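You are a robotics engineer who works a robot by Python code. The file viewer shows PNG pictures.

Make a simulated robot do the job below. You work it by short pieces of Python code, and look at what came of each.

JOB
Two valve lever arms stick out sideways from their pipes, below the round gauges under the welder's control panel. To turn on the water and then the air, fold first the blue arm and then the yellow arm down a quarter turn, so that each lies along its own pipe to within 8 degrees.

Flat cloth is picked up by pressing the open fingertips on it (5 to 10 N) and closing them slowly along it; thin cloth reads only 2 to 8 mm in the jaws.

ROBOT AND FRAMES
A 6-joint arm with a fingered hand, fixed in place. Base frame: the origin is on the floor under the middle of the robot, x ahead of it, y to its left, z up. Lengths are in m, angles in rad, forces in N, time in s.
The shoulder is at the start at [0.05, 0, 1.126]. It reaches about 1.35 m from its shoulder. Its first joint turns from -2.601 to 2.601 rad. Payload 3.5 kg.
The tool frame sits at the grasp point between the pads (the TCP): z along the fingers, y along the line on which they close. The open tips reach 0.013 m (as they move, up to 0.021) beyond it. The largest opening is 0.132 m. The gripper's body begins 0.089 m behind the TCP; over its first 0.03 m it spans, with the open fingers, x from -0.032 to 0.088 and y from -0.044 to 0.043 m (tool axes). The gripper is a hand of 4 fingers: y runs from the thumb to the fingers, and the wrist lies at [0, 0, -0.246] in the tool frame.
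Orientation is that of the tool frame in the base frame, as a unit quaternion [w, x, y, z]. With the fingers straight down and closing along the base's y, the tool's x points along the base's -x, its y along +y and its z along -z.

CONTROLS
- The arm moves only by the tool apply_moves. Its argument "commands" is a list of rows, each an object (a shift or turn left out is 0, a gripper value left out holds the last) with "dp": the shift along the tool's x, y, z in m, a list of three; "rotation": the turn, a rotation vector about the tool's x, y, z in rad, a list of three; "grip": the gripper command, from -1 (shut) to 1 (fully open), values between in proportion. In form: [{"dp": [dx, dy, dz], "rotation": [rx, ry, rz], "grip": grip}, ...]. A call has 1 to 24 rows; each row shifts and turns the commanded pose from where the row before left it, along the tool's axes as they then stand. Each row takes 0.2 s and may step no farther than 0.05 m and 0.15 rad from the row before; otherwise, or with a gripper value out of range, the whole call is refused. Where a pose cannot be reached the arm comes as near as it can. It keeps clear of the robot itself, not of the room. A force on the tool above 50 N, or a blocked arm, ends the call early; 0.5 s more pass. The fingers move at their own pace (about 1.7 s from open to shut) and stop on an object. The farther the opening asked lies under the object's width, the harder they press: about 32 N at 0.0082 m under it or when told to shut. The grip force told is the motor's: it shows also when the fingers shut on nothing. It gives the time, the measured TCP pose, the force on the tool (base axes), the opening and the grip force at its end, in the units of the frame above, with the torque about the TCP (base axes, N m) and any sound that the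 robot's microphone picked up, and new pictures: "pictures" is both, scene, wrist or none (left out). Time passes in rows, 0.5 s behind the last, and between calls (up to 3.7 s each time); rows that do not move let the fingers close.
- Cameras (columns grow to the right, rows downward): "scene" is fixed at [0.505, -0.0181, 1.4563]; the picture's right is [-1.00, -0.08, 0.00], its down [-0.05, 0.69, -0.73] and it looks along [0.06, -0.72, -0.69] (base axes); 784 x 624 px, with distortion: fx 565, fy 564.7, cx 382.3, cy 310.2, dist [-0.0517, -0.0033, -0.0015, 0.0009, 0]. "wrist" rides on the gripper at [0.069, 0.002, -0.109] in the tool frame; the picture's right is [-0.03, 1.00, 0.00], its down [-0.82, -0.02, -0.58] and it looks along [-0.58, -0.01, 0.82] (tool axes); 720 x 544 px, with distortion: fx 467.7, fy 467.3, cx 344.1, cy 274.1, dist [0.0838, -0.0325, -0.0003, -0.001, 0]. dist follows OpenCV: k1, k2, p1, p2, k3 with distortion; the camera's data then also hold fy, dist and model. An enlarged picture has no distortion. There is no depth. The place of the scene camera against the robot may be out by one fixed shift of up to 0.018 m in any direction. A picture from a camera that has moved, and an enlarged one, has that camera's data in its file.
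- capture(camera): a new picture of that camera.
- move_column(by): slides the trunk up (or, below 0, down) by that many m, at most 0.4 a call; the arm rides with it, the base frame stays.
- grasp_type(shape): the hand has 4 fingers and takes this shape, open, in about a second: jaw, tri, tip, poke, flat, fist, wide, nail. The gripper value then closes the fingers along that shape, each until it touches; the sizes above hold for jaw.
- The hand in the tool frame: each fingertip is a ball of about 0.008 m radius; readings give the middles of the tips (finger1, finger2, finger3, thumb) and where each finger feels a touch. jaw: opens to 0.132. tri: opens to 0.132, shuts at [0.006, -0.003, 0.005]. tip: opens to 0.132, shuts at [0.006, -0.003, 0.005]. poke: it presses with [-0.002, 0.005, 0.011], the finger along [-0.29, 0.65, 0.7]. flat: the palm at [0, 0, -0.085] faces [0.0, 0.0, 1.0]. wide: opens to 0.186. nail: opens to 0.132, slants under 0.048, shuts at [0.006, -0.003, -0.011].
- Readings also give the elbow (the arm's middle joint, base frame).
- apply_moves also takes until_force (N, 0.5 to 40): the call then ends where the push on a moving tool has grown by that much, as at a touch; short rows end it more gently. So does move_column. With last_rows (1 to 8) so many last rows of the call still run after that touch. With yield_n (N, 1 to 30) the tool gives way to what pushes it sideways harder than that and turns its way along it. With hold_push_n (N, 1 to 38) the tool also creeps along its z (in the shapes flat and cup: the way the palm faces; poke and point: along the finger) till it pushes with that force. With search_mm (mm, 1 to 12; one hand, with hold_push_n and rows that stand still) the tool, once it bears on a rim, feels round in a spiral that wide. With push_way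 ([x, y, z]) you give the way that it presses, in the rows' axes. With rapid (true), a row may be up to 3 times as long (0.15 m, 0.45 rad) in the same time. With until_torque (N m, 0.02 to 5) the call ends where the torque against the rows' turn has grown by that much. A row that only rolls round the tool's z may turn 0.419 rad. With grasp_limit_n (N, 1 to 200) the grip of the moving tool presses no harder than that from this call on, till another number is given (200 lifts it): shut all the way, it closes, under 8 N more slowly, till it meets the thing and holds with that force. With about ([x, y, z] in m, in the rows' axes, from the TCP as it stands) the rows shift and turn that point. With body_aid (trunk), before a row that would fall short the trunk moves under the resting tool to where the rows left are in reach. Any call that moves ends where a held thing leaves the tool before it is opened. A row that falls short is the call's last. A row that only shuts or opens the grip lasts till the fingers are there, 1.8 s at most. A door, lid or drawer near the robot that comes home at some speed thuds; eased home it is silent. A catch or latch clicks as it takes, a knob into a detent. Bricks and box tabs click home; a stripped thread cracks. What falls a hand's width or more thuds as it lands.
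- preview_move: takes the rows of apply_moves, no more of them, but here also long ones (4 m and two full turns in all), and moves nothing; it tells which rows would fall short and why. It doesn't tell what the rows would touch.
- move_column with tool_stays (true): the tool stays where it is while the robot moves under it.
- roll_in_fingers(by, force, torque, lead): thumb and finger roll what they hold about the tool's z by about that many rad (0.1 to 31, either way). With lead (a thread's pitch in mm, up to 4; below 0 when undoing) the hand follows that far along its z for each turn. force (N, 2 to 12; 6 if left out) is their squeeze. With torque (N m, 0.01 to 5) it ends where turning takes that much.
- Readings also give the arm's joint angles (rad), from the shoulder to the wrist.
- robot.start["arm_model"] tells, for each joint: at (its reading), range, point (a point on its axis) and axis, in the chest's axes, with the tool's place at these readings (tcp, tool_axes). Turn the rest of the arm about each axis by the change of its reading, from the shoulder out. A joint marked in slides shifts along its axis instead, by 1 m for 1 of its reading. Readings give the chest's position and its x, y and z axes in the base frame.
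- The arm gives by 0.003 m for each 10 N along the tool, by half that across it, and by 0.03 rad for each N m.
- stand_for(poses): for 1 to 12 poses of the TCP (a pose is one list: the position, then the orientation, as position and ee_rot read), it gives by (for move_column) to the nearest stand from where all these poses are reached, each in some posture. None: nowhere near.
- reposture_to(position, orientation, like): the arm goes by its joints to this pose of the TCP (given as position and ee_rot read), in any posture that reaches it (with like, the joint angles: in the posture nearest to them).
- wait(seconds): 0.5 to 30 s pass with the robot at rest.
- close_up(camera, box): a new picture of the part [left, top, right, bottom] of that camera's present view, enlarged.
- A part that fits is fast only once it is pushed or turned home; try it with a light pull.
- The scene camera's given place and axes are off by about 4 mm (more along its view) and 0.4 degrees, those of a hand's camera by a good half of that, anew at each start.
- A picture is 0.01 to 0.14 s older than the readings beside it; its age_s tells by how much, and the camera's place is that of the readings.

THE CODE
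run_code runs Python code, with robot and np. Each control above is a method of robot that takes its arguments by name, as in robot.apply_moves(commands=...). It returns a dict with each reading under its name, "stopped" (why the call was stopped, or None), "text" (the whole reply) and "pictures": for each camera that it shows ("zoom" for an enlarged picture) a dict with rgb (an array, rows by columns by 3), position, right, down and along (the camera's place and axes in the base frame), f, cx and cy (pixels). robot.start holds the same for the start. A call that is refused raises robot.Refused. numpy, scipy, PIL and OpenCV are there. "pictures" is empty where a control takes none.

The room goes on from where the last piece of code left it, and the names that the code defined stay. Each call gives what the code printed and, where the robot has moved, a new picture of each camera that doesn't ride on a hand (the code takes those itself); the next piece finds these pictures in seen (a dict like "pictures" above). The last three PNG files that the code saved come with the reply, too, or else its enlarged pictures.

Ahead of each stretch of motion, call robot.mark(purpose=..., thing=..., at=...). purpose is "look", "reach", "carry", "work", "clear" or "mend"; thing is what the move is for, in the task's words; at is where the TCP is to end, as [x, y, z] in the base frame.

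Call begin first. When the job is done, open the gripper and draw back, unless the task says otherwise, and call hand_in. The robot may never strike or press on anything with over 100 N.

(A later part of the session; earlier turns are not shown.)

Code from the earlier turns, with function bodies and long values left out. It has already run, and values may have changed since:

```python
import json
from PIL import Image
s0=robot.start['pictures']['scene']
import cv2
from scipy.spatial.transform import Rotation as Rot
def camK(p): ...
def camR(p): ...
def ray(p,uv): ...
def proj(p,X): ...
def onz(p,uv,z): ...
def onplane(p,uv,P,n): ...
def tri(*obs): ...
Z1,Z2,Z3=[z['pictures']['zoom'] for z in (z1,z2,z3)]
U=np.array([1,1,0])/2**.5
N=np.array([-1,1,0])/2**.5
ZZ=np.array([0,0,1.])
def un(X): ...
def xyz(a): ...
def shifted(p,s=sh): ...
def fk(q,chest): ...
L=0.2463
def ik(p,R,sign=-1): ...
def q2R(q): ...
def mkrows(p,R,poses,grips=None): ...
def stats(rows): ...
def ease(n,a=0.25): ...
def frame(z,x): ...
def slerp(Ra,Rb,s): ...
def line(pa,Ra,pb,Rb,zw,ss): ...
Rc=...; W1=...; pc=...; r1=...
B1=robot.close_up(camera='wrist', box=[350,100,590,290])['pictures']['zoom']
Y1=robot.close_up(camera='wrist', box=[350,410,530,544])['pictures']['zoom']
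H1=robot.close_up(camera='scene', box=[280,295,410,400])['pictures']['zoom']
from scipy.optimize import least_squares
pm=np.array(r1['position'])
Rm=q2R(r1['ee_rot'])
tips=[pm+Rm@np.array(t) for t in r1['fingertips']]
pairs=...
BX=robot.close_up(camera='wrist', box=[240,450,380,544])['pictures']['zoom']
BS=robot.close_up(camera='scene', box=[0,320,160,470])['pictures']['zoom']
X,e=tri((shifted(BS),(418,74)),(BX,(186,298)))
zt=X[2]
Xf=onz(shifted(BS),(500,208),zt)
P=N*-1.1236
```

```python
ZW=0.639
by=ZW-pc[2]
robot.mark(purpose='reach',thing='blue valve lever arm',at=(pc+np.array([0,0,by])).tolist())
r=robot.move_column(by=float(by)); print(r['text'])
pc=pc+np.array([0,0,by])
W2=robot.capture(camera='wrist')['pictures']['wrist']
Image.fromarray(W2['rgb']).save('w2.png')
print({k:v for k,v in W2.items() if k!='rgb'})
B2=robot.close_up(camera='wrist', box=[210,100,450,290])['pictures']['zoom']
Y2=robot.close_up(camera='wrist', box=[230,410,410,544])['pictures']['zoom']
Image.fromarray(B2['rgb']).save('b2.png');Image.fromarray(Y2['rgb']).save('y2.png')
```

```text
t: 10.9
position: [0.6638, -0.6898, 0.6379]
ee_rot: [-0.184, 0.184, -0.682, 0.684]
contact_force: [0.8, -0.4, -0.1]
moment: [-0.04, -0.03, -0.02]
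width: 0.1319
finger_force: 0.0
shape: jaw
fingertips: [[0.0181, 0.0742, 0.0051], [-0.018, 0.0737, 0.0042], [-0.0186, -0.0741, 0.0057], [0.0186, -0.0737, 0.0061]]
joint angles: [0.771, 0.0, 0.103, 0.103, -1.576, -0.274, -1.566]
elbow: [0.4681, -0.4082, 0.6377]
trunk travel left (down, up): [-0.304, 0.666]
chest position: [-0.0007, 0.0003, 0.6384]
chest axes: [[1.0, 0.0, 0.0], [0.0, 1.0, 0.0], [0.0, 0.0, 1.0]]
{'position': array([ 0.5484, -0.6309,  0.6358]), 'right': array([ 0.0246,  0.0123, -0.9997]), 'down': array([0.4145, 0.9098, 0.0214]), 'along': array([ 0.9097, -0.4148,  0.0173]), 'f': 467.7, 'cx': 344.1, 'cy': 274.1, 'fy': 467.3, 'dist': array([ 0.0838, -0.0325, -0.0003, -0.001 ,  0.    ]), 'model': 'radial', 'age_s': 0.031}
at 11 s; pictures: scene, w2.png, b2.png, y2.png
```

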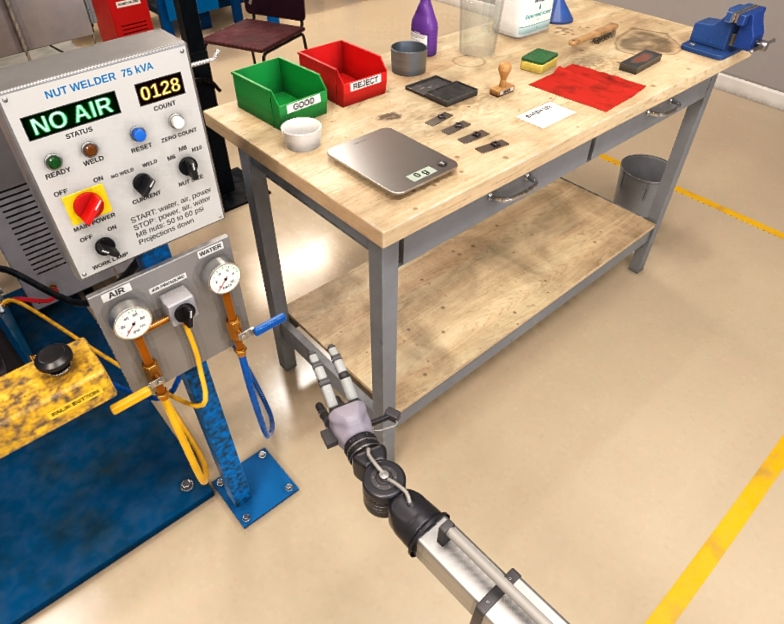

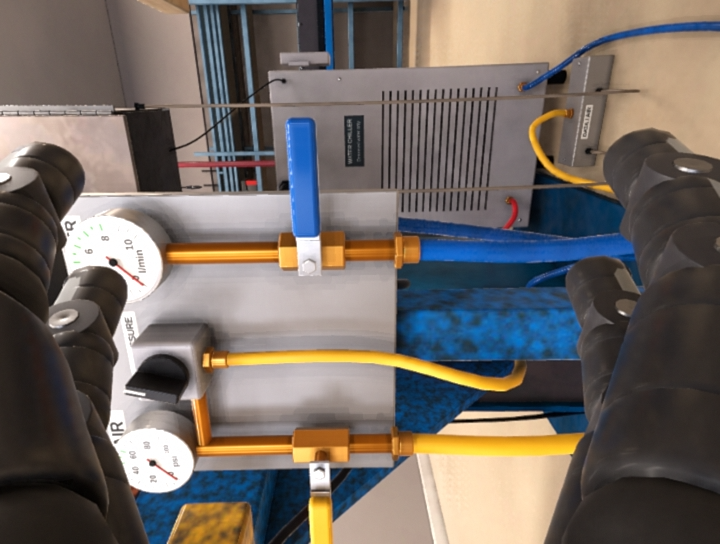

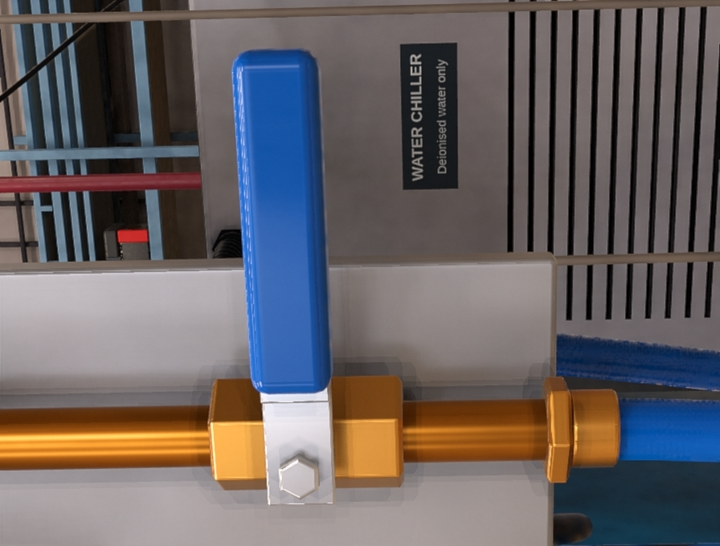

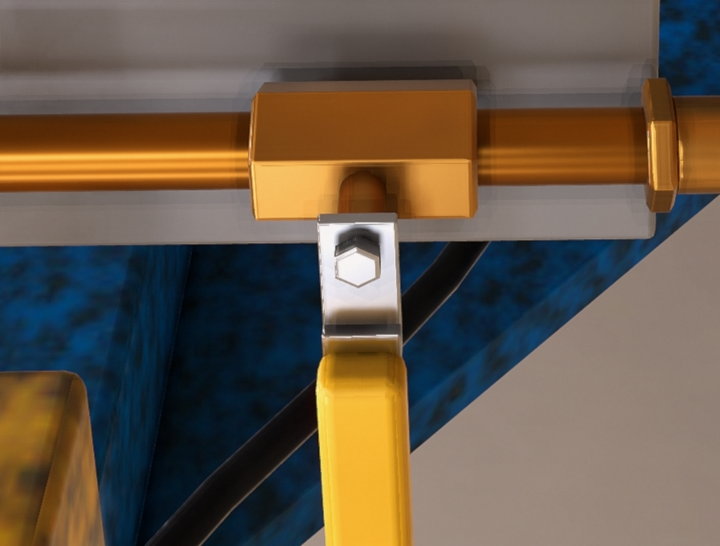

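```python
obs={'bpiv':[(Z2,(383,349)),(B1,(272,471)),(B2,(298,479))],
 'ypiv':[(Z3,(425,271)),(Y1,(318,261)),(Y2,(356,267))],
 'agauge':[(Z1,(238,250)),(W1,(258.5,460.5)),(W2,(151.5,463))],
 'wgauge':[(Z2,(292,48)),(W1,(237,259.5)),(W2,(113,262.5))],
 'bnut':[(Z2,(371,419)),(B1,(502,421)),(B2,(558,430))]}
for k,v in obs.items():
    print(k,'wrist only',un(tri(*v[1:])[0]),' all',un(tri((shifted(v[0][0]),v[0][1]),*v[1:])[0]),np.round(tri((shifted(v[0][0]),v[0][1]),*v[1:])[1],4))
# silhouette fit of rounded box for grip
def contour(img,kind,seed):
    hsv=cv2.cvtColor(img,cv2.COLOR_RGB2HSV).astype(int)
    m=((hsv[...,0]>100)&(hsv[...,0]<118)&(hsv[...,1]>110)&(hsv[...,2]>90)) if kind=='b' else ((hsv[...,0]>17)&(hsv[...,0]<32)&(hsv[...,1]>120)&(hsv[...,2]>150))
    m=cv2.morphologyEx(m.astype(np.uint8),cv2.MORPH_OPEN,np.ones((5,5),np.uint8))
    m=cv2.morphologyEx(m,cv2.MORPH_CLOSE,np.ones((7,7),np.uint8))
    n,lab=cv2.connectedComponents(m); m=(lab==lab[seed[1],seed[0]]).astype(np.uint8)
    return m
import itertools
def boxpts(c,h,rr,hdir,tdir):
    return np.array([c+a*(h[0]-rr)*hdir+b*(h[1]-rr)*N+d*(h[2]-rr)*tdir for a,b,d in itertools.product((-1,1),repeat=3)])
def support(p,pts,rr,dirs):
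    uv=proj(p,pts); dep=(pts-p['position'])@camR(p)[:,2]
    return (uv@dirs.T+(rr*p['f']/dep)[:,None]).max(0)
dirs=np.array([[np.cos(a),np.sin(a)] for a in np.linspace(0,2*np.pi,72,endpoint=False)])
views=[(shifted(Z2),(520,285)),(B1,(295,200)),(B2,(285,200))]
ms=[]
for p,seed in views:
    m=contour(p['rgb'],'b',seed); yy,xx=np.nonzero(m); ms.append((np.c_[xx,yy]@dirs.T).max(0)+0.5); print(xx.min(),xx.max(),yy.min(),yy.max())
def res(x):
    pts=boxpts(xyz(x[:3]),x[3:6],x[6],U,ZZ)
    return np.concatenate([support(p,pts,x[6],dirs)-s for (p,_),s in zip(views,ms)])
f=least_squares(res,[-0.012,-1.128,0.664,0.036,0.005,0.009,0.003],loss='soft_l1',x_scale=0.001);print(f.x,np.abs(f.fun).mean())
```

```text
bpiv wrist only [ 0.0466 -1.1303  0.6648]  all [ 0.0477 -1.1318  0.6644] [0.0012 0.0005 0.0007]
ypiv wrist only [ 0.218  -1.1266  0.6651]  all [ 0.2216 -1.1296  0.6646] [0.0013 0.0007 0.001 ]
agauge wrist only [ 0.2157 -1.1408  0.8009]  all [ 0.221  -1.1455  0.8023] [0.002  0.0007 0.0016]
wgauge wrist only [ 0.0465 -1.1482  0.8032]  all [ 0.047  -1.1469  0.8022] [0.0021 0.0013 0.0008]
bnut wrist only [ 0.0458 -1.1612  0.6015]  all [ 0.0471 -1.1629  0.6005] [0.0019 0.001  0.001 ]
436 609 223 344
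240 340 40 385
233 327 50 393
[-0.0119 -1.1269  0.6646  0.0361  0.0057  0.0085  0.0032] 1.626739806941792
at 11 s; pictures: none, as the robot has not moved
```

```python
RG=0.066
def lever_pose(piv,side,th,c,dn=0.0):
    # side -1: blue (points to -U), +1: yellow; c: wrist's outward offset from the pivot
    h=side*U*np.cos(th)-ZZ*np.sin(th)
    p=xyz([piv[0],piv[1]+dn,piv[2]])+RG*h
    du=p@U-(piv[0]+side*c); dz=p[2]-ZW
    z=U*du+ZZ*dz-N*np.sqrt(L*L-du*du-dz*dz)
    return p,frame(z,h)
PB=np.array([0.0475,-1.123,0.6645]); PY=np.array([0.2215,-1.1215,0.6645])
def cB(th): return 0.0255*np.cos(np.pi*th/(np.pi/2))
pg,Rg=lever_pose(PB,-1,0,cB(0))
poses=[]
for s in ease(10,0.35):
    t=min(1,s/0.75); t=t*t*(3-2*t)
    R=slerp(Rc,Rg,t); a=un(pc); b=un(pg)
    p=xyz([a[0]+(b[0]-a[0])*t,a[1]+(b[1]-a[1])*s,ZW+L*R[2,2]]); poses.append((p,R))
G_OPEN=-1+2*0.046/0.132
rows=mkrows(pc,Rc,poses,[G_OPEN]*10); print(stats(rows))
for p,R in poses: print(un(p),ik(p,R)[0])
pv=robot.preview_move(commands=rows); print(pv['text'])
print([np.round(pg+Rg@np.array(t),4) for t in r['fingertips']])
for th in np.radians([0,15,30,45,60,75,90]):
    p,R=lever_pose(PB,-1,th,cB(th)); print(un(p),ik(p,R)[0])
if 'every row' in pv['text']:
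    robot.mark(purpose='reach',thing='blue valve lever arm',at=pg.tolist())
    r=robot.apply_moves(commands=rows,pictures='wrist'); print(r['text'])
    pc,Rc=poses[-1]
    W3=r['pictures']['wrist']; Image.fromarray(W3['rgb']).save('w3.png')
    H3=robot.close_up(camera='scene', box=[215,280,345,385])['pictures']['zoom']; Image.fromarray(H3['rgb']).save('h3.png')
```

```text
(10, np.float64(0.02622849900128211), np.float64(0.04211642322712959))
[-0.0187 -0.9615  0.6391] [ 0.7715  0.      0.1042  0.1042 -1.5717 -0.2755 -1.5698]
[-0.0187 -0.9723  0.6399] [ 0.7728  0.      0.1095  0.1095 -1.5851 -0.2708 -1.5561]
[-0.0187 -0.9902  0.6433] [ 0.7773  0.      0.1181  0.1181 -1.6399 -0.2542 -1.5002]
[-0.0186 -1.0153  0.6503] [ 0.7861  0.      0.13    0.13   -1.7804 -0.223  -1.3572]
[-0.0186 -1.0405  0.6579] [ 0.795   0.      0.1421  0.1421 -1.9738 -0.1966 -1.1609]
[-0.0185 -1.0656  0.6633] [ 0.801   0.      0.1544  0.1544 -2.1419 -0.1836 -0.9905]
[-0.0185 -1.0907  0.6645] [ 0.8018  0.      0.167   0.167  -2.1802 -0.1819 -0.9518]
[-0.0185 -1.1086  0.6645] [ 0.8015  0.      0.176   0.176  -2.1791 -0.1822 -0.9529]
[-0.0185 -1.1194  0.6645] [ 0.8012  0.      0.1813  0.1813 -2.1785 -0.1823 -0.9535]
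[-0.0185 -1.123   0.6645] [ 0.8012  0.      0.1831  0.1831 -2.1783 -0.1824 -0.9537]
every row is in reach
fingertips at the last pose, as now bent (base frame): [[0.775, -0.827, 0.591], [0.804, -0.806, 0.592], [0.794, -0.795, 0.739], [0.764, -0.816, 0.738]]
[array([ 0.7747, -0.8273,  0.5909]), array([ 0.8035, -0.8056,  0.592 ]), array([ 0.7939, -0.7955,  0.7391]), array([ 0.7639, -0.8175,  0.7381])]
[-0.0185 -1.123   0.6645] [ 0.8012  0.      0.1831  0.1831 -2.1783 -0.1824 -0.9537]
[-0.0163 -1.123   0.6474] [ 0.7972  0.      0.1826  0.1826 -1.7844 -0.1619 -1.0891]
[-0.0097 -1.123   0.6315] [ 0.7861  0.      0.1828  0.1828 -1.4028 -0.1832 -1.2095]
[ 0.0008 -1.123   0.6178] [ 0.7711  0.      0.1835  0.1835 -1.1712 -0.2227 -1.177 ]
[ 0.0145 -1.123   0.6073] [ 0.756   0.      0.1841  0.1841 -1.0305 -0.2525 -1.0518]
[ 0.0304 -1.123   0.6007] [ 0.745   0.      0.1842  0.1842 -0.9062 -0.2546 -0.912 ]
[ 0.0475 -1.123   0.5985] [ 0.7409  0.      0.1835  0.1835 -0.7296 -0.2224 -0.8288]
t: 13.2
position: [0.7822, -0.807, 0.6635]
ee_rot: [-0.231, 0.2, -0.639, 0.706]
contact_force: [-0.1, -0.5, -0.1]
moment: [-0.04, -0.01, -0.01]
width: 0.0449
finger_force: 0.1
shape: jaw
fingertips: [[0.018, 0.0303, 0.0048], [-0.0179, 0.0294, 0.005], [-0.0182, -0.0303, 0.005], [0.0178, -0.0315, 0.0068]]
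joint angles: [0.801, 0.0, 0.183, 0.183, -2.178, -0.182, -0.958]
elbow: [0.5705, -0.5364, 0.6386]
joints allow a turn about the tool's z of: [4.014, -2.094]
trunk travel left (down, up): [-0.304, 0.666]
chest position: [-0.0007, 0.0003, 0.6386]
chest axes: [[1.0, 0.0, -0.0001], [0.0, 1.0, 0.0], [0.0001, 0.0, 1.0]]
at 13 s; pictures: scene, w3.png, h3.png
```

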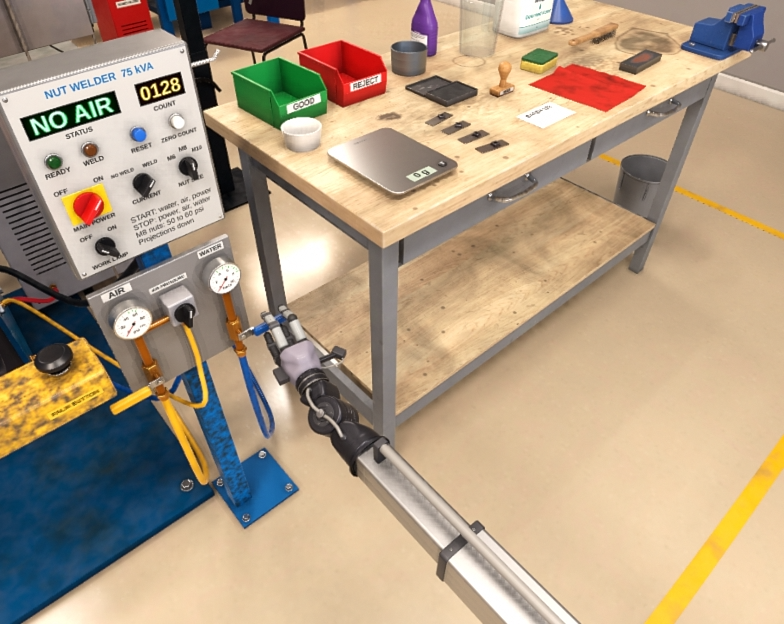

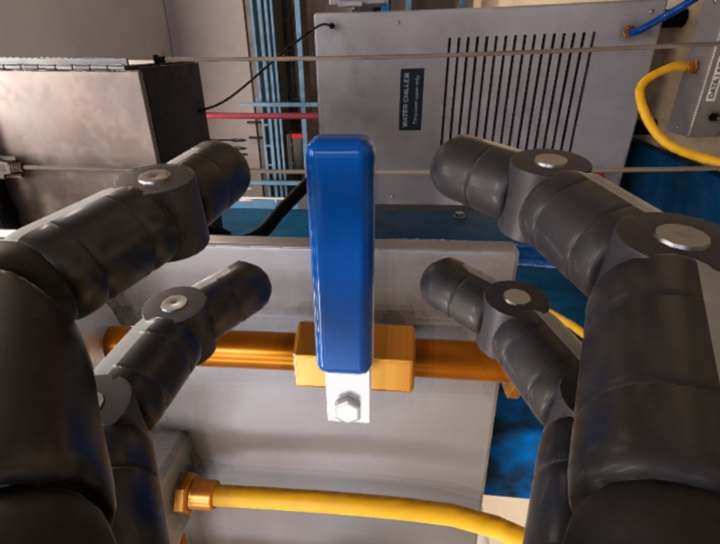

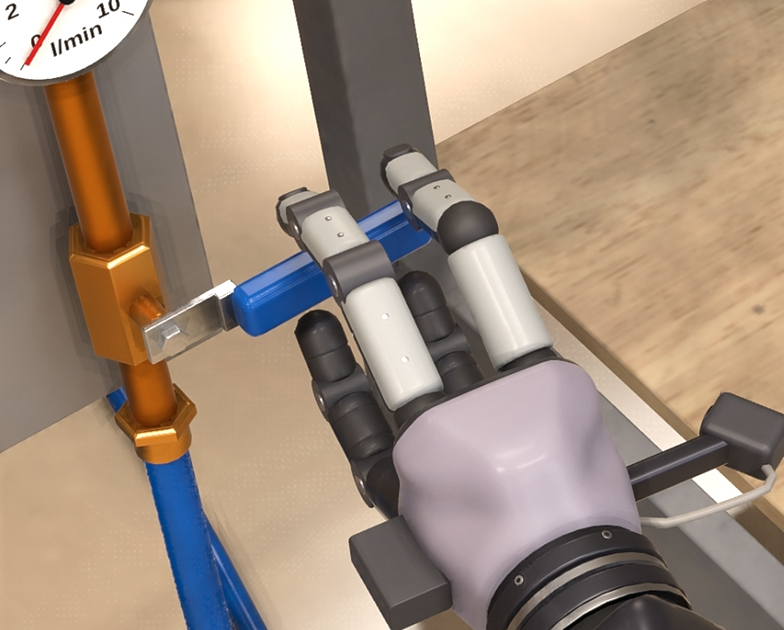

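```python
print('bpiv',un(tri((B1,(272,471)),(B2,(298,479)),(W3,(347.5,410)))[0]),tri((B1,(272,471)),(B2,(298,479)),(W3,(347.5,410)))[1])
print('bpiv all',un(tri((shifted(Z2),(383,349)),(B1,(272,471)),(B2,(298,479)),(W3,(347.5,410)))[0]))
B3=robot.close_up(camera='wrist', box=[150,120,550,440])['pictures']['zoom']
pts=boxpts(xyz(f.x[:3]),f.x[3:6],f.x[6],U,ZZ)
uv=proj(W3,pts); print(np.round(uv,1))
print(support(W3,pts,f.x[6],np.array([[1,0],[-1,0],[0,1],[0,-1.]])))
pm=np.array(r['position']);Rm=q2R(r['ee_rot'])
tips=np.array([pm+Rm@np.array(t) for t in r['fingertips']]); print([un(t) for t in tips])
print(proj(W3,tips)); print(proj(shifted(H3),tips)); print(proj(B3,tips))
```

```text
bpiv [ 0.0472 -1.1318  0.6644] [0.00011208680807894196, 0.0005506437688674364, 0.0006536057283180618]
bpiv all [ 0.0477 -1.1321  0.6642]
[[357.1 147.9]
 [317.4 147.9]
 [355.4 151.9]
 [314.2 151.8]
 [358.8 353.3]
 [326.7 351.7]
 [357.5 362.7]
 [324.4 361.1]]
[ 369.1172 -301.8854  372.7558 -135.9282]
[array([-0.0362, -1.1287,  0.6336]), array([-0.0008, -1.1346,  0.635 ]), array([-0.0003, -1.1285,  0.6944]), array([-0.0361, -1.1242,  0.6953])]
[[454.1239 181.2727]
 [437.9208 288.9848]
 [245.9185 293.626 ]
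 [222.4768 184.1184]]
[[407.2086 288.7399]
 [308.9273 324.5609]
 [291.6515 208.995 ]
 [391.4262 164.8765]]
[[537.8862 104.3766]
 [510.8191 288.7882]
 [181.3594 296.7258]
 [142.1893 109.5079]]
at 13 s; pictures: 031_zoom.png
```

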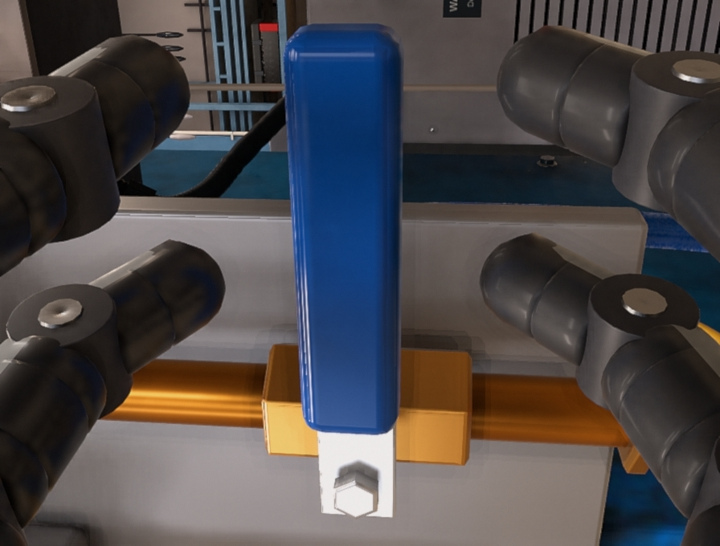

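```python
PB[1]=-1.125
pg,Rg=lever_pose(PB,-1,0,cB(0))
rows=mkrows(pc,Rc,[(pg,Rg)],[-1])+[{'grip':-1}]*3
robot.mark(purpose='reach',thing='blue valve lever arm',at=pg.tolist())
r=robot.apply_moves(commands=rows,pictures='wrist'); print(r['text']); pc,Rc=pg,Rg
Image.fromarray(r['pictures']['wrist']['rgb']).save('w4.png')
NT=16
ths=ease(NT,0.25)*np.pi/2
poses=[lever_pose(PB,-1,th,cB(th)) for th in ths]
rows=mkrows(pc,Rc,poses); print(stats(rows)); print(robot.preview_move(commands=rows)['text'])
```

```text
t: 14.5
position: [0.7809, -0.8077, 0.6638]
ee_rot: [-0.231, 0.2, -0.639, 0.706]
contact_force: [-1.2, 1.6, 1.1]
mean force: [-0.29, 0.14, 0.33]
moment: [-0.02, -0.01, -0.01]
width: 0.0126
finger_force: 0.5
shape: jaw
fingertips: [[0.019, 0.016, 0.0061], [-0.0179, 0.0156, 0.006], [-0.0182, -0.0161, 0.0056], [0.0184, -0.0156, 0.0057]]
touch: [[0.0178, 0.008, 0.0068], [-0.0199, 0.0087, 0.0059], [-0.0184, -0.0088, 0.0044], [0.0191, -0.01, 0.0056]]
joint angles: [0.801, 0.0, 0.183, 0.183, -2.175, -0.182, -0.963]
elbow: [0.5694, -0.5383, 0.643]
joints allow a turn about the tool's z of: [4.014, -2.094]
trunk travel left (down, up): [-0.304, 0.666]
chest position: [-0.0007, 0.0004, 0.6386]
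chest axes: [[1.0, 0.0, 0.0001], [0.0, 1.0, -0.0001], [-0.0001, 0.0001, 1.0]]
(16, np.float64(0.008633213058379044), np.float64(0.1324008640235396))
every row is in reach
fingertips at the last pose, as now bent (base frame): [[0.844, -0.754, 0.58], [0.848, -0.758, 0.615], [0.823, -0.779, 0.615], [0.818, -0.775, 0.58]]
at 14 s; pictures: scene, w4.png
```

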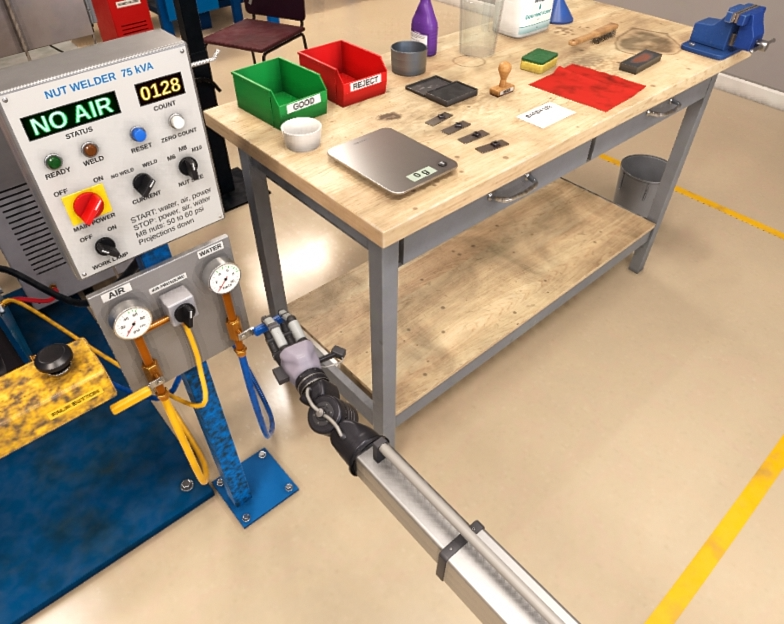

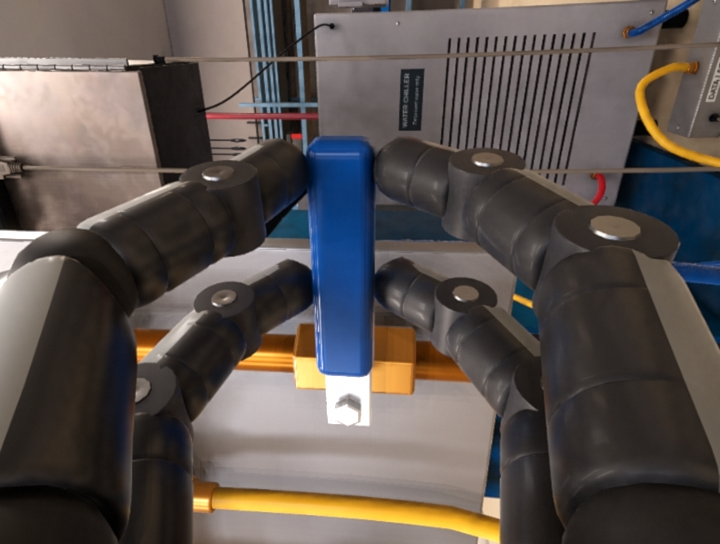

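```python
ths=ease(NT,0.25)*np.radians(91.5)
poses=[lever_pose(PB,-1,th,cB(min(th,np.pi/2))) for th in ths]
rows=mkrows(pc,Rc,poses)
robot.mark(purpose='work',thing='blue valve lever arm',at=poses[-1][0].tolist())
r=robot.apply_moves(commands=rows,until_force=30,pictures='wrist'); print(r['text'])
print('target',poses[-1][0],Rot.from_matrix(poses[-1][1]).as_quat())
W5=r['pictures']['wrist']; Image.fromarray(W5['rgb']).save('w5.png')
H5=robot.close_up(camera='scene', box=[185,270,335,400])['pictures']['zoom']; Image.fromarray(H5['rgb']).save('h5.png')
```

```text
t: 19.5
position: [0.8305, -0.7615, 0.597]
ee_rot: [0.586, 0.331, 0.688, -0.272]
contact_force: [-0.9, -2.3, 0.0]
moment: [-0.15, 0.27, 0.14]
width: 0.0134
finger_force: 32.2
shape: jaw
fingertips: [[0.0182, 0.0132, 0.0044], [-0.0176, 0.0139, 0.004], [-0.0182, -0.013, 0.0035], [0.0176, -0.0144, 0.0042]]
touch: [[0.0177, 0.0081, 0.0051], [-0.0188, 0.0097, 0.0054], [-0.0181, -0.0082, 0.0033], [0.0177, -0.0098, 0.0037]]
joint angles: [0.742, 0.0, 0.185, 0.185, -0.688, -0.216, -0.859]
elbow: [0.6021, -0.5047, 0.6393]
joints allow a turn about the tool's z of: [3.84, -2.094]
trunk travel left (down, up): [-0.304, 0.666]
chest position: [-0.0005, 0.0, 0.6385]
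chest axes: [[1.0, 0.0, -0.0004], [0.0, 1.0, 0.0005], [0.0004, -0.0005, 1.0]]
target [ 0.8303 -0.7607  0.5985] [ 0.3352  0.6854 -0.2686  0.588 ]
at 20 s; pictures: scene, w5.png, h5.png
```

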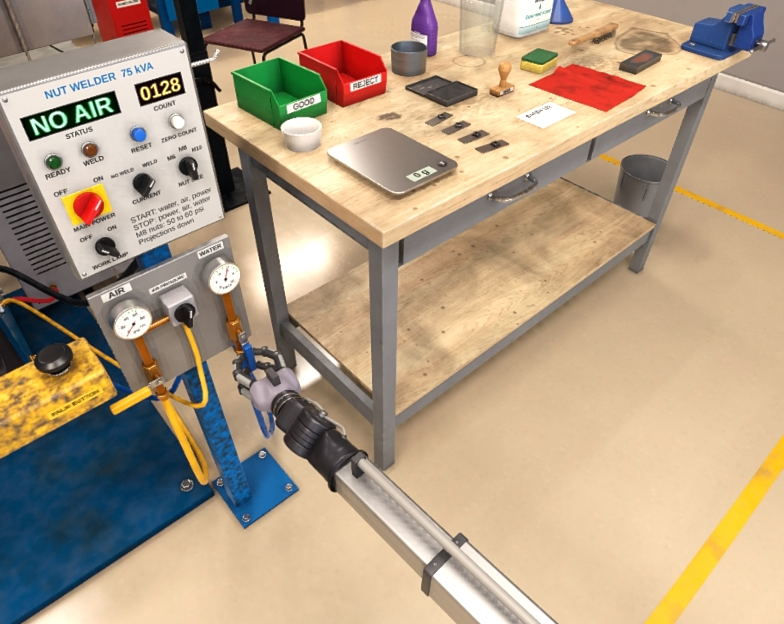

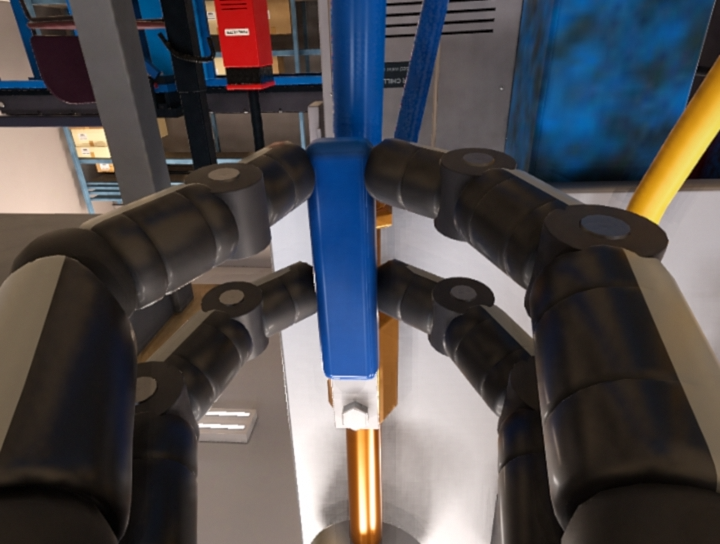

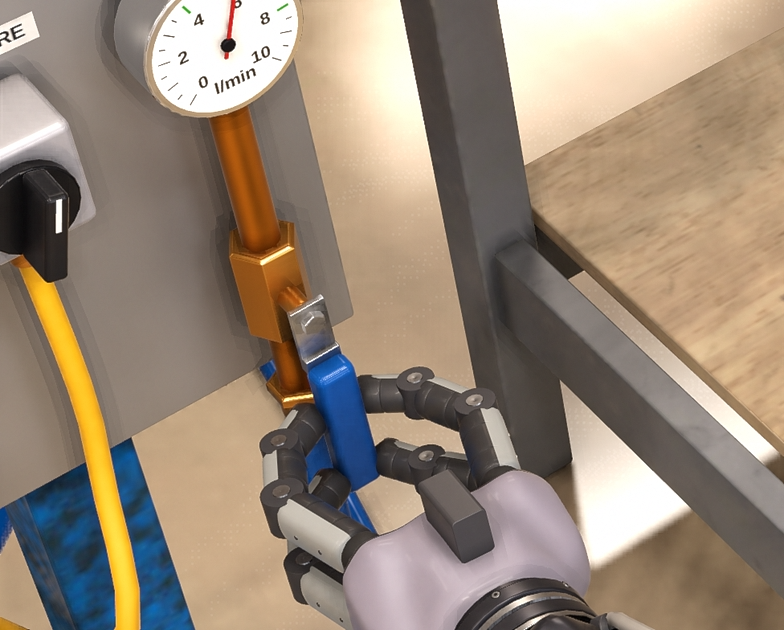

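```python
a=un(onplane(W5,(340,141),N*-1.1245,N)); b=un(onplane(W5,(352,376),N*-1.128,N)); c=un(onplane(W5,(356,413),N*-1.132,N))
print(a,b,c,'deg from down',np.degrees(np.arctan2(a[0]-c[0],c[2]-a[2])),np.degrees(np.arctan2(a[0]-b[0],b[2]-a[2])))
pc,Rc=poses[-1]
PY=np.array([0.2215,-1.1240,0.6645])
def cY(th): return 0.042*(1-th/(np.pi/2))
for th in np.radians([0,10,20,30,45,60,75,90]):
    p,R=lever_pose(PY,1,th,cY(th)); print(un(p),ik(p,R)[0], 'b',np.degrees(np.arcsin(R[:,0]@N)))
py,Ry=lever_pose(PY,1,0,cY(0))
print(un(pc),ik(pc,Rc)[0])
# yellow grip fit
viewsY=[(shifted(Z3),(270,365))]
m=contour(Z3['rgb'],'y',(270,365)); yy,xx=np.nonzero(m); print(xx.min(),xx.max(),yy.min(),yy.max())
pts=boxpts(xyz([0.2215+0.0595,-1.1255,0.6646]),f.x[3:6],f.x[6],U,ZZ)
D4=np.array([[1,0],[-1,0],[0,1],[0,-1.]])
print(support(shifted(Z3),pts,f.x[6],D4),support(Y1,pts,f.x[6],D4),support(Y2,pts,f.x[6],D4))
print('ypiv',un(tri((shifted(Z3),(425,271)),(Y1,(318,261)),(Y2,(356,267)))[0]))
```

```text
[ 0.0484 -1.1245  0.5663] [ 0.0488 -1.128   0.6417] [ 0.0492 -1.132   0.6608] deg from down -0.4872210700018682 -0.26047830775936004
[ 0.2875 -1.124   0.6645] [ 0.5216  0.      0.1976  0.1976 -2.134  -0.1952  2.1152] b 5.561461575108766
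[ 0.2865 -1.124   0.653 ] [ 0.5266  0.      0.1968  0.1968 -1.9447 -0.1567  1.759 ] b 5.763491887444443
[ 0.2835 -1.124   0.6419] [ 0.5318  0.      0.1961  0.1961 -1.6594 -0.1347  1.306 ] b 6.187208868375927
[ 0.2787 -1.124   0.6315] [ 0.537   0.      0.1955  0.1955 -1.3395 -0.1332  0.8178] b 6.758429325512178
[ 0.2682 -1.124   0.6178] [ 0.5449  0.      0.1949  0.1949 -1.0032 -0.1606  0.2273] b 7.7272127786127305
[ 0.2545 -1.124   0.6073] [ 0.5529  0.      0.1943  0.1943 -0.8714 -0.201  -0.1609] b 8.62015746859313
[ 0.2386 -1.124   0.6007] [ 0.5608  0.      0.1937  0.1937 -0.8586 -0.24   -0.4327] b 9.24204681310834
[ 0.2215 -1.124   0.5985] [ 0.5687  0.      0.193   0.193  -0.9112 -0.2717 -0.6416] b 9.464333749279412
[ 0.0492 -1.125   0.5985] [ 0.741   0.      0.1844  0.1844 -0.7055 -0.2176 -0.8271]
156 378 292 441
[ 374.8115 -151.7031  438.3088 -289.9098] [ 360.6702 -262.1831  650.3868 -358.5119] [ 418.0293 -321.7955  650.2852 -362.016 ]
ypiv [ 0.2216 -1.1296  0.6646]
at 20 s; pictures: none, as the robot has not moved
```

```python
p3=np.array([0.7822,-0.807,0.6635]);R3=q2R([-0.231,0.2,-0.639,0.706])
for uv in [(153,177),(547,160),(684,237)]:
    X=onplane(W3,uv,p3+R3[:,0]*0.027,R3[:,0]); print('pin',R3.T@(X-p3))
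print('hose corner',un(tri((shifted(Z1),(409,441)),(W2,(515,384)))[0]),tri((shifted(Z1),(409,441)),(W2,(515,384)))[1])
print('knob',un(tri((shifted(Z1),(377,240)),(W1,(273,392)),(W2,(153,394)))[0]))
PY=np.array([0.221,-1.1245,0.6645])
py,Ry=lever_pose(PY,1,0,cY(0))
def sm(t): t=np.clip(t,0,1); return t*t*(3-2*t)
a=un(pc);b=un(py)
NR=22
poses=[]
for i in range(1,NR+1):
    t=i/NR
    w=sm((t-0.12)/0.70)
    out=0.07*(sm(t/0.27)-sm((t-0.68)/0.32))
    R=slerp(Rc,Ry,w)
    p=xyz([a[0]+(b[0]-a[0])*w,a[1]+(b[1]-a[1])*w+out,ZW+L*R[2,2]]); poses.append((p,R))
G2=-1+2*0.042/0.132
rows=[{'grip':G2}]+mkrows(pc,Rc,poses,[G2]*NR); print(stats(rows[1:]))
for p,R in poses: print(un(p),ik(p,R)[0])
print(robot.preview_move(commands=rows)['text'])
print([np.round(py+Ry@np.array(t),4) for t in r['fingertips']])
```

```text
pin [ 0.027  -0.0423 -0.0092]
pin [ 0.027   0.0488 -0.0049]
pin [ 0.027   0.0592 -0.0403]
hose corner [ 0.156  -1.1564  0.5107] [0.002486680429372519, 0.0024866804293724094]
knob [ 0.1365 -1.1178  0.7787]
(22, np.float64(0.024220099679653887), np.float64(0.15134335212736783))
[ 0.0492 -1.1197  0.5985] [ 0.7407  0.      0.1818  0.1818 -0.7064 -0.2178 -0.8261]
[ 0.0492 -1.1065  0.5985] [ 0.74    0.      0.1752  0.1752 -0.7089 -0.2182 -0.8236]
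[ 0.0496 -1.0895  0.5985] [ 0.7388  0.      0.1667  0.1667 -0.7114 -0.2186 -0.8185]
[ 0.0545 -1.0725  0.5989] [ 0.734   0.      0.1582  0.1582 -0.7067 -0.2158 -0.7914]
[ 0.0643 -1.0597  0.5998] [ 0.7252  0.      0.1517  0.1517 -0.6962 -0.2092 -0.7379]
[ 0.0782 -1.0549  0.6014] [ 0.7133  0.      0.1493  0.1493 -0.6845 -0.1984 -0.6585]
[ 0.0956 -1.0549  0.604 ] [ 0.6986  0.      0.1494  0.1494 -0.6806 -0.1837 -0.5497]
[ 0.1156 -1.0549  0.6079] [ 0.6813  0.      0.1498  0.1498 -0.6986 -0.1656 -0.4026]
[ 0.1374 -1.0548  0.6131] [ 0.6617  0.      0.1503  0.1503 -0.7578 -0.1454 -0.203 ]
[ 0.1602 -1.0548  0.6194] [ 0.6401  0.      0.1513  0.1513 -0.8856 -0.1261  0.071 ]
[ 0.1834 -1.0547  0.6266] [ 0.6172  0.      0.1526  0.1526 -1.1064 -0.1124  0.4389]
[ 0.206  -1.0547  0.6343] [ 0.5937  0.      0.1542  0.1542 -1.3981 -0.1105  0.8734]
[ 0.2273 -1.0546  0.642 ] [ 0.5704  0.      0.1562  0.1562 -1.6714 -0.1226  1.2805]
[ 0.2465 -1.0546  0.6492] [ 0.5485  0.      0.1584  0.1584 -1.8625 -0.1445  1.5916]
[ 0.2629 -1.0546  0.6554] [ 0.5292  0.      0.1605  0.1605 -1.9764 -0.1694  1.8073]
[ 0.2756 -1.0587  0.6602] [ 0.5152  0.      0.1643  0.1643 -2.0423 -0.1907  1.952 ]
[ 0.2839 -1.0687  0.6633] [ 0.5085  0.      0.1704  0.1704 -2.0814 -0.2036  2.0426]
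[ 0.287  -1.0824  0.6645] [ 0.5092  0.      0.1775  0.1775 -2.1021 -0.2058  2.0827]
[ 0.287  -1.0972  0.6645] [ 0.514   0.      0.1846  0.1846 -2.1139 -0.2017  2.0948]
[ 0.287  -1.1108  0.6645] [ 0.5182  0.      0.1912  0.1912 -2.1248 -0.1981  2.1059]
[ 0.287  -1.1207  0.6645] [ 0.5212  0.      0.1959  0.1959 -2.1328 -0.1955  2.114 ]
[ 0.287  -1.1245  0.6645] [ 0.5223  0.      0.1978  0.1978 -2.1359 -0.1946  2.1171]
every row is in reach
fingertips at the last pose, as now bent (base frame): [[1.012, -0.579, 0.678], [0.989, -0.607, 0.679], [0.991, -0.609, 0.652], [1.014, -0.582, 0.651]]
[array([ 1.0121, -0.58  ,  0.6779]), array([ 0.989 , -0.6073,  0.6789]), array([ 0.9902, -0.6094,  0.6521]), array([ 1.0135, -0.5823,  0.6504])]
at 21 s; pictures: scene
```

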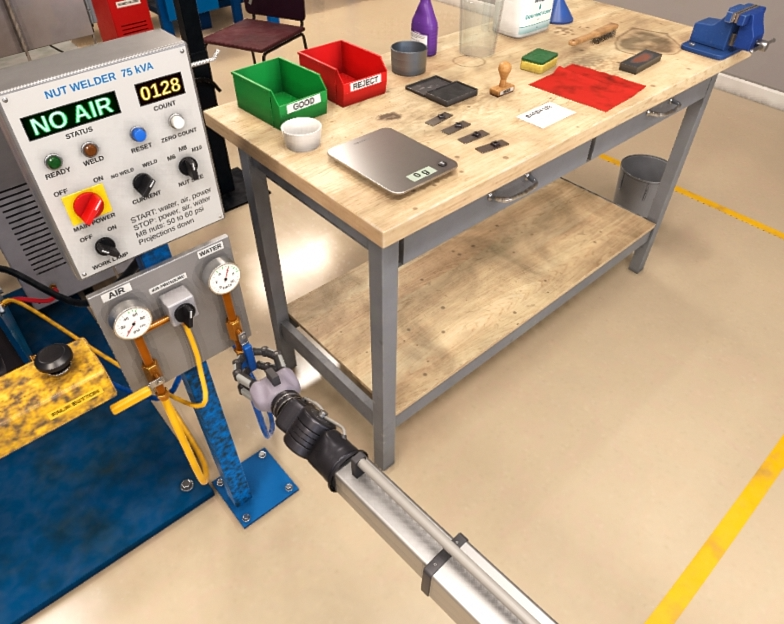

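```python
p5=np.array(r['position']);R5=q2R(r['ee_rot'])
for nm,uv,xo in [('pinR1',(415,378),-0.028),('pinR2',(475,399),-0.028),('pinL1',(279,440),-0.028),('pinL2',(281,492),-0.028),('outR',(497,407),-0.020),('outL',(260,494),-0.022),('baseR',(518,465),-0.018)]:
    X=onplane(shifted(H5),uv,p5+R5[:,0]*xo,R5[:,0]); print(nm,R5.T@(X-p5))
for uv in [(222,174),(475,159),(604,228),(668,240)]:
    X=onplane(W5,uv,p5+R5[:,0]*0.028,R5[:,0]); print('pin',R5.T@(X-p5))
# box bottom from second wrist view
print(un(tri((BX,(527,296)),(Y2,(80,374)))[0]), un(onplane(Y2,(88,385),U*0.298,U)), un(onplane(Y2,(105,545),U*0.298,U)))
```

```text
pinR1 [-0.028  -0.0306 -0.017 ]
pinR2 [-0.028  -0.0441 -0.0462]
pinL1 [-0.028   0.0301 -0.0173]
pinL2 [-0.028   0.042  -0.0483]
outR [-0.02   -0.0521 -0.0471]
outL [-0.022   0.0476 -0.0365]
baseR [-0.018  -0.0431 -0.0837]
pin [ 0.028  -0.028  -0.0092]
pin [ 0.028   0.0311 -0.004 ]
pin [ 0.028   0.0458 -0.0377]
pin [ 0.028   0.054  -0.0423]
[ 0.2897 -1.1703  0.7349] [ 0.298  -1.175   0.7348] [ 0.298  -1.1321  0.7229]
at 21 s; pictures: none, as the robot has not moved
```

```python
NR=23
poses=[]
for i in range(1,NR+1):
    t=i/NR
    w=sm((t-0.11)/0.72)
    out=0.07*(sm(t/0.26)-sm((t-0.68)/0.32))
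    R=Rot.from_rotvec([0,0,-np.radians(4)*np.sin(np.pi*w)]).as_matrix()@slerp(Rc,Ry,w)
    p=xyz([a[0]+(b[0]-a[0])*w,a[1]+(b[1]-a[1])*w+out,ZW+L*R[2,2]]); poses.append((p,R))
G2=-1+2*0.038/0.132
rows=mkrows(pc,Rc,poses,[G2]*NR); print(stats(rows))
Q=np.array([ik(p,R)[0] for p,R in poses]); print(np.abs(np.diff(Q,axis=0)).max(0))
assert stats(rows)[2]<0.15
robot.mark(purpose='clear',thing='blue valve lever arm',at=pc.tolist())
r=robot.apply_moves(commands=[{'grip':G2}]); print(r['text'])
pv=robot.preview_move(commands=rows); print(pv['text'])
exp=np.array([py+Ry@np.array(t) for t in r['fingertips']]); print(exp)
import re
got=np.array(json.loads(re.search(r'\[\[.*\]\]',pv['text']).group(0)))
if r['width']>0.03 and 'every row' in pv['text'] and np.abs(got-exp).max()<0.003:
    robot.mark(purpose='reach',thing='yellow valve lever arm',at=py.tolist())
    r=robot.apply_moves(commands=rows,pictures='wrist'); print(r['text'])
    pc,Rc=poses[-1]
    W6=r['pictures']['wrist']; Image.fromarray(W6['rgb']).save('w6.png')
    H6=robot.close_up(camera='scene', box=[70,300,280,480])['pictures']['zoom']; Image.fromarray(H6['rgb']).save('h6.png')
```

```text
(23, np.float64(0.02247661940082018), np.float64(0.14052256399603733))
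[0.0216 0.     0.0084 0.0084 0.1536 0.0075 0.2814]
t: 21.9
position: [0.8313, -0.7603, 0.5985]
ee_rot: [0.588, 0.334, 0.686, -0.27]
contact_force: [0.0, 0.5, -1.1]
mean force: [-0.28, -0.6, -1.94]
moment: [0.02, -0.02, 0.02]
width: 0.0386
finger_force: 0.1
shape: jaw
fingertips: [[0.0178, 0.0269, 0.005], [-0.0185, 0.0272, 0.0054], [-0.0175, -0.027, 0.0052], [0.0178, -0.0269, 0.0058]]
joint angles: [0.74, 0.0, 0.185, 0.185, -0.705, -0.216, -0.831]
elbow: [0.6001, -0.5054, 0.6387]
joints allow a turn about the tool's z of: [3.84, -2.094]
trunk travel left (down, up): [-0.304, 0.666]
chest position: [-0.0007, 0.0003, 0.6385]
chest axes: [[1.0, 0.0, 0.0], [0.0, 1.0, 0.0], [0.0, 0.0, 1.0]]
every row is in reach
fingertips at the last pose, as now bent (base frame): [[1.012, -0.579, 0.692], [0.989, -0.607, 0.692], [0.993, -0.611, 0.639], [1.016, -0.583, 0.638]]
[[ 1.0113 -0.5796  0.6916]
 [ 0.9885 -0.6079  0.6923]
 [ 0.9929 -0.611   0.6384]
 [ 1.0158 -0.5841  0.6382]]
t: 27.2
position: [0.9972, -0.5914, 0.6648]
ee_rot: [0.673, 0.602, 0.29, 0.315]
contact_force: [0.1, -0.3, -0.2]
moment: [0.02, -0.03, 0.03]
width: 0.0386
finger_force: 0.0
shape: jaw
fingertips: [[0.0178, 0.0269, 0.005], [-0.0185, 0.0272, 0.0054], [-0.0175, -0.027, 0.0052], [0.0178, -0.0269, 0.0058]]
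joint angles: [0.522, 0.0, 0.197, 0.197, -2.155, -0.194, 2.136]
elbow: [0.7211, -0.388, 0.6382]
joints allow a turn about the tool's z of: [0.873, -5.061]
trunk travel left (down, up): [-0.304, 0.666]
chest position: [-0.0007, 0.0003, 0.6385]
chest axes: [[1.0, 0.0, 0.0], [0.0, 1.0, 0.0], [0.0, 0.0, 1.0]]
at 27 s; pictures: scene, w6.png, h6.png
```

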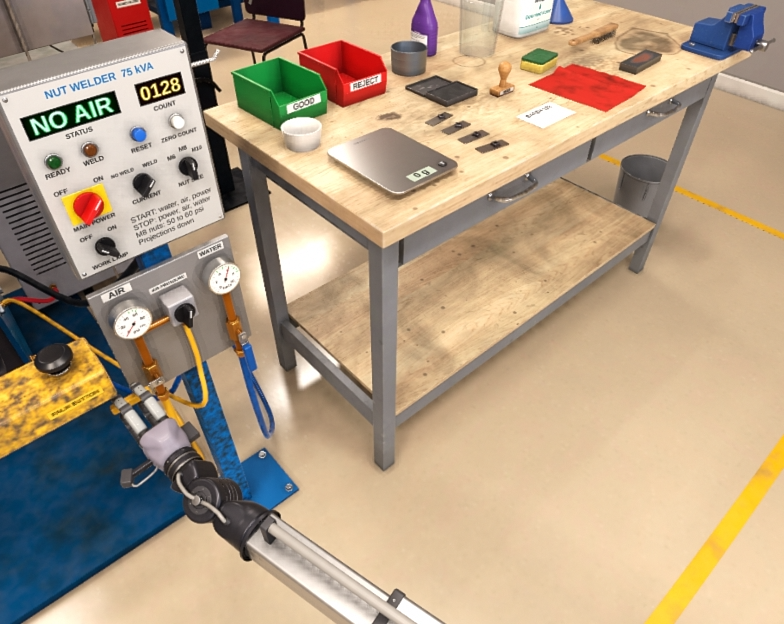

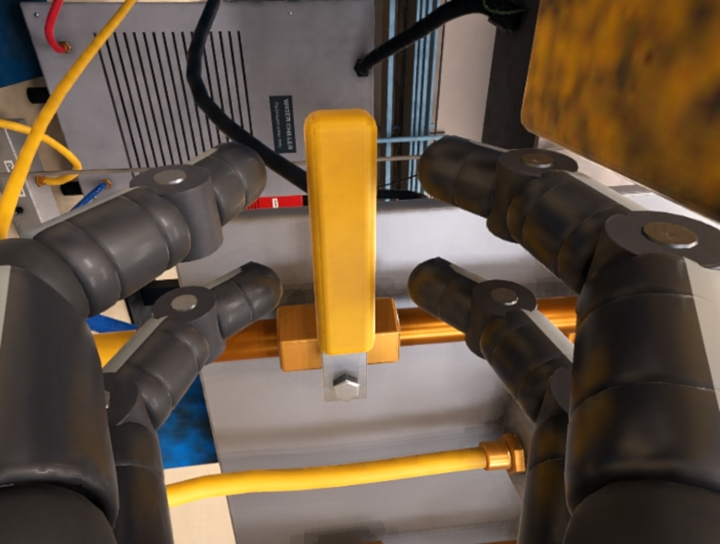

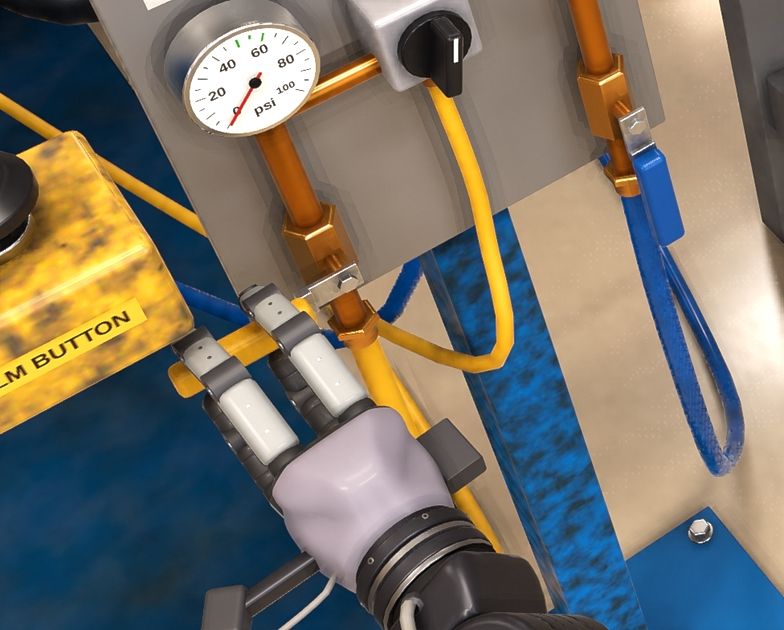

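```python
for o in ([(Y1,(318,261)),(Y2,(356,267)),(W6,(346,389))],[(shifted(Z3),(425,271)),(Y1,(318,261)),(Y2,(356,267)),(W6,(346,389))]):
    X,e=tri(*o); print(un(X),np.round(e,4))
for nn in (-1.1245,-1.126,-1.1275):
    pts=boxpts(xyz([0.2215+0.0595,nn,0.6646]),f.x[3:6],f.x[6],U,ZZ); print(nn,support(W6,pts,f.x[6],D4))
pm=np.array(r['position']);Rm=q2R(r['ee_rot'])
print([un(pm+Rm@np.array(t)) for t in r['fingertips']])
```

```text
[ 0.2254 -1.1344  0.6646] [0.001  0.0013 0.0004]
[ 0.2238 -1.1324  0.664 ] [0.0031 0.0004 0.0017 0.0028]
-1.1245 [ 379.2563 -308.4798  374.5374 -132.3764]
-1.126 [ 378.2246 -308.2472  371.2936 -131.0205]
-1.1275 [ 377.2158 -308.0195  368.1085 -129.6931]
[array([ 0.3052, -1.1236,  0.6919]), array([ 0.2691, -1.1276,  0.6926]), array([ 0.27  , -1.1331,  0.6387]), array([ 0.3052, -1.1301,  0.6385])]
at 27 s; pictures: none, as the robot has not moved
```

```python
RG=0.0635; PY=np.array([0.2235,-1.1245,0.6645])
def cY(th): return 0.0395*(1-th/(np.pi/2))
p_,R_=lever_pose(PY,1,0,cY(0)); print(p_-pc,np.abs(R_-Rc).max())
r=robot.apply_moves(commands=[{'grip':-1}],pictures='wrist'); print(r['text'])
Image.fromarray(r['pictures']['wrist']['rgb']).save('w7.png')
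ths=ease(18,0.25)*np.radians(91.5)
poses=[lever_pose(PY,1,th,cY(min(th,np.pi/2))) for th in ths]
rows=mkrows(pc,Rc,poses); print(stats(rows)); print(robot.preview_move(commands=rows)['text'])
Q=np.array([ik(p,R)[0] for p,R in poses]); print(np.abs(np.diff(Q,axis=0)).max(0))
```

```text
[0. 0. 0.] 8.881784197001252e-16
t: 28.7
position: [0.9978, -0.5913, 0.6647]
ee_rot: [0.674, 0.602, 0.29, 0.315]
contact_force: [1.5, -0.2, -0.2]
mean force: [0.25, 0.33, 0.06]
moment: [-0.01, 0.07, 0.05]
width: 0.0144
finger_force: 31.3
shape: jaw
fingertips: [[0.0181, 0.0146, 0.005], [-0.0179, 0.0144, 0.005], [-0.0182, -0.0138, 0.0039], [0.0181, -0.0127, 0.0055]]
touch: [[0.0178, 0.0092, 0.0042], [-0.0181, 0.0095, 0.0037], [-0.0177, -0.0091, 0.0052], [0.0179, -0.0087, 0.0048]]
joint angles: [0.524, 0.0, 0.197, 0.197, -2.157, -0.192, 2.138]
elbow: [0.7212, -0.3859, 0.639]
joints allow a turn about the tool's z of: [0.873, -5.061]
trunk travel left (down, up): [-0.304, 0.666]
chest position: [-0.0007, 0.0003, 0.6386]
chest axes: [[1.0, 0.0, -0.0001], [0.0, 1.0, 0.0], [0.0001, 0.0, 1.0]]
(18, np.float64(0.007476592063701116), np.float64(0.11911387463339165))
every row is in reach
fingertips at the last pose, as now bent (base frame): [[0.963, -0.63, 0.582], [0.968, -0.633, 0.618], [0.947, -0.652, 0.619], [0.944, -0.649, 0.583]]
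[0.0034 0.     0.0004 0.0004 0.2068 0.0178 0.3204]
at 29 s; pictures: scene, w7.png
```

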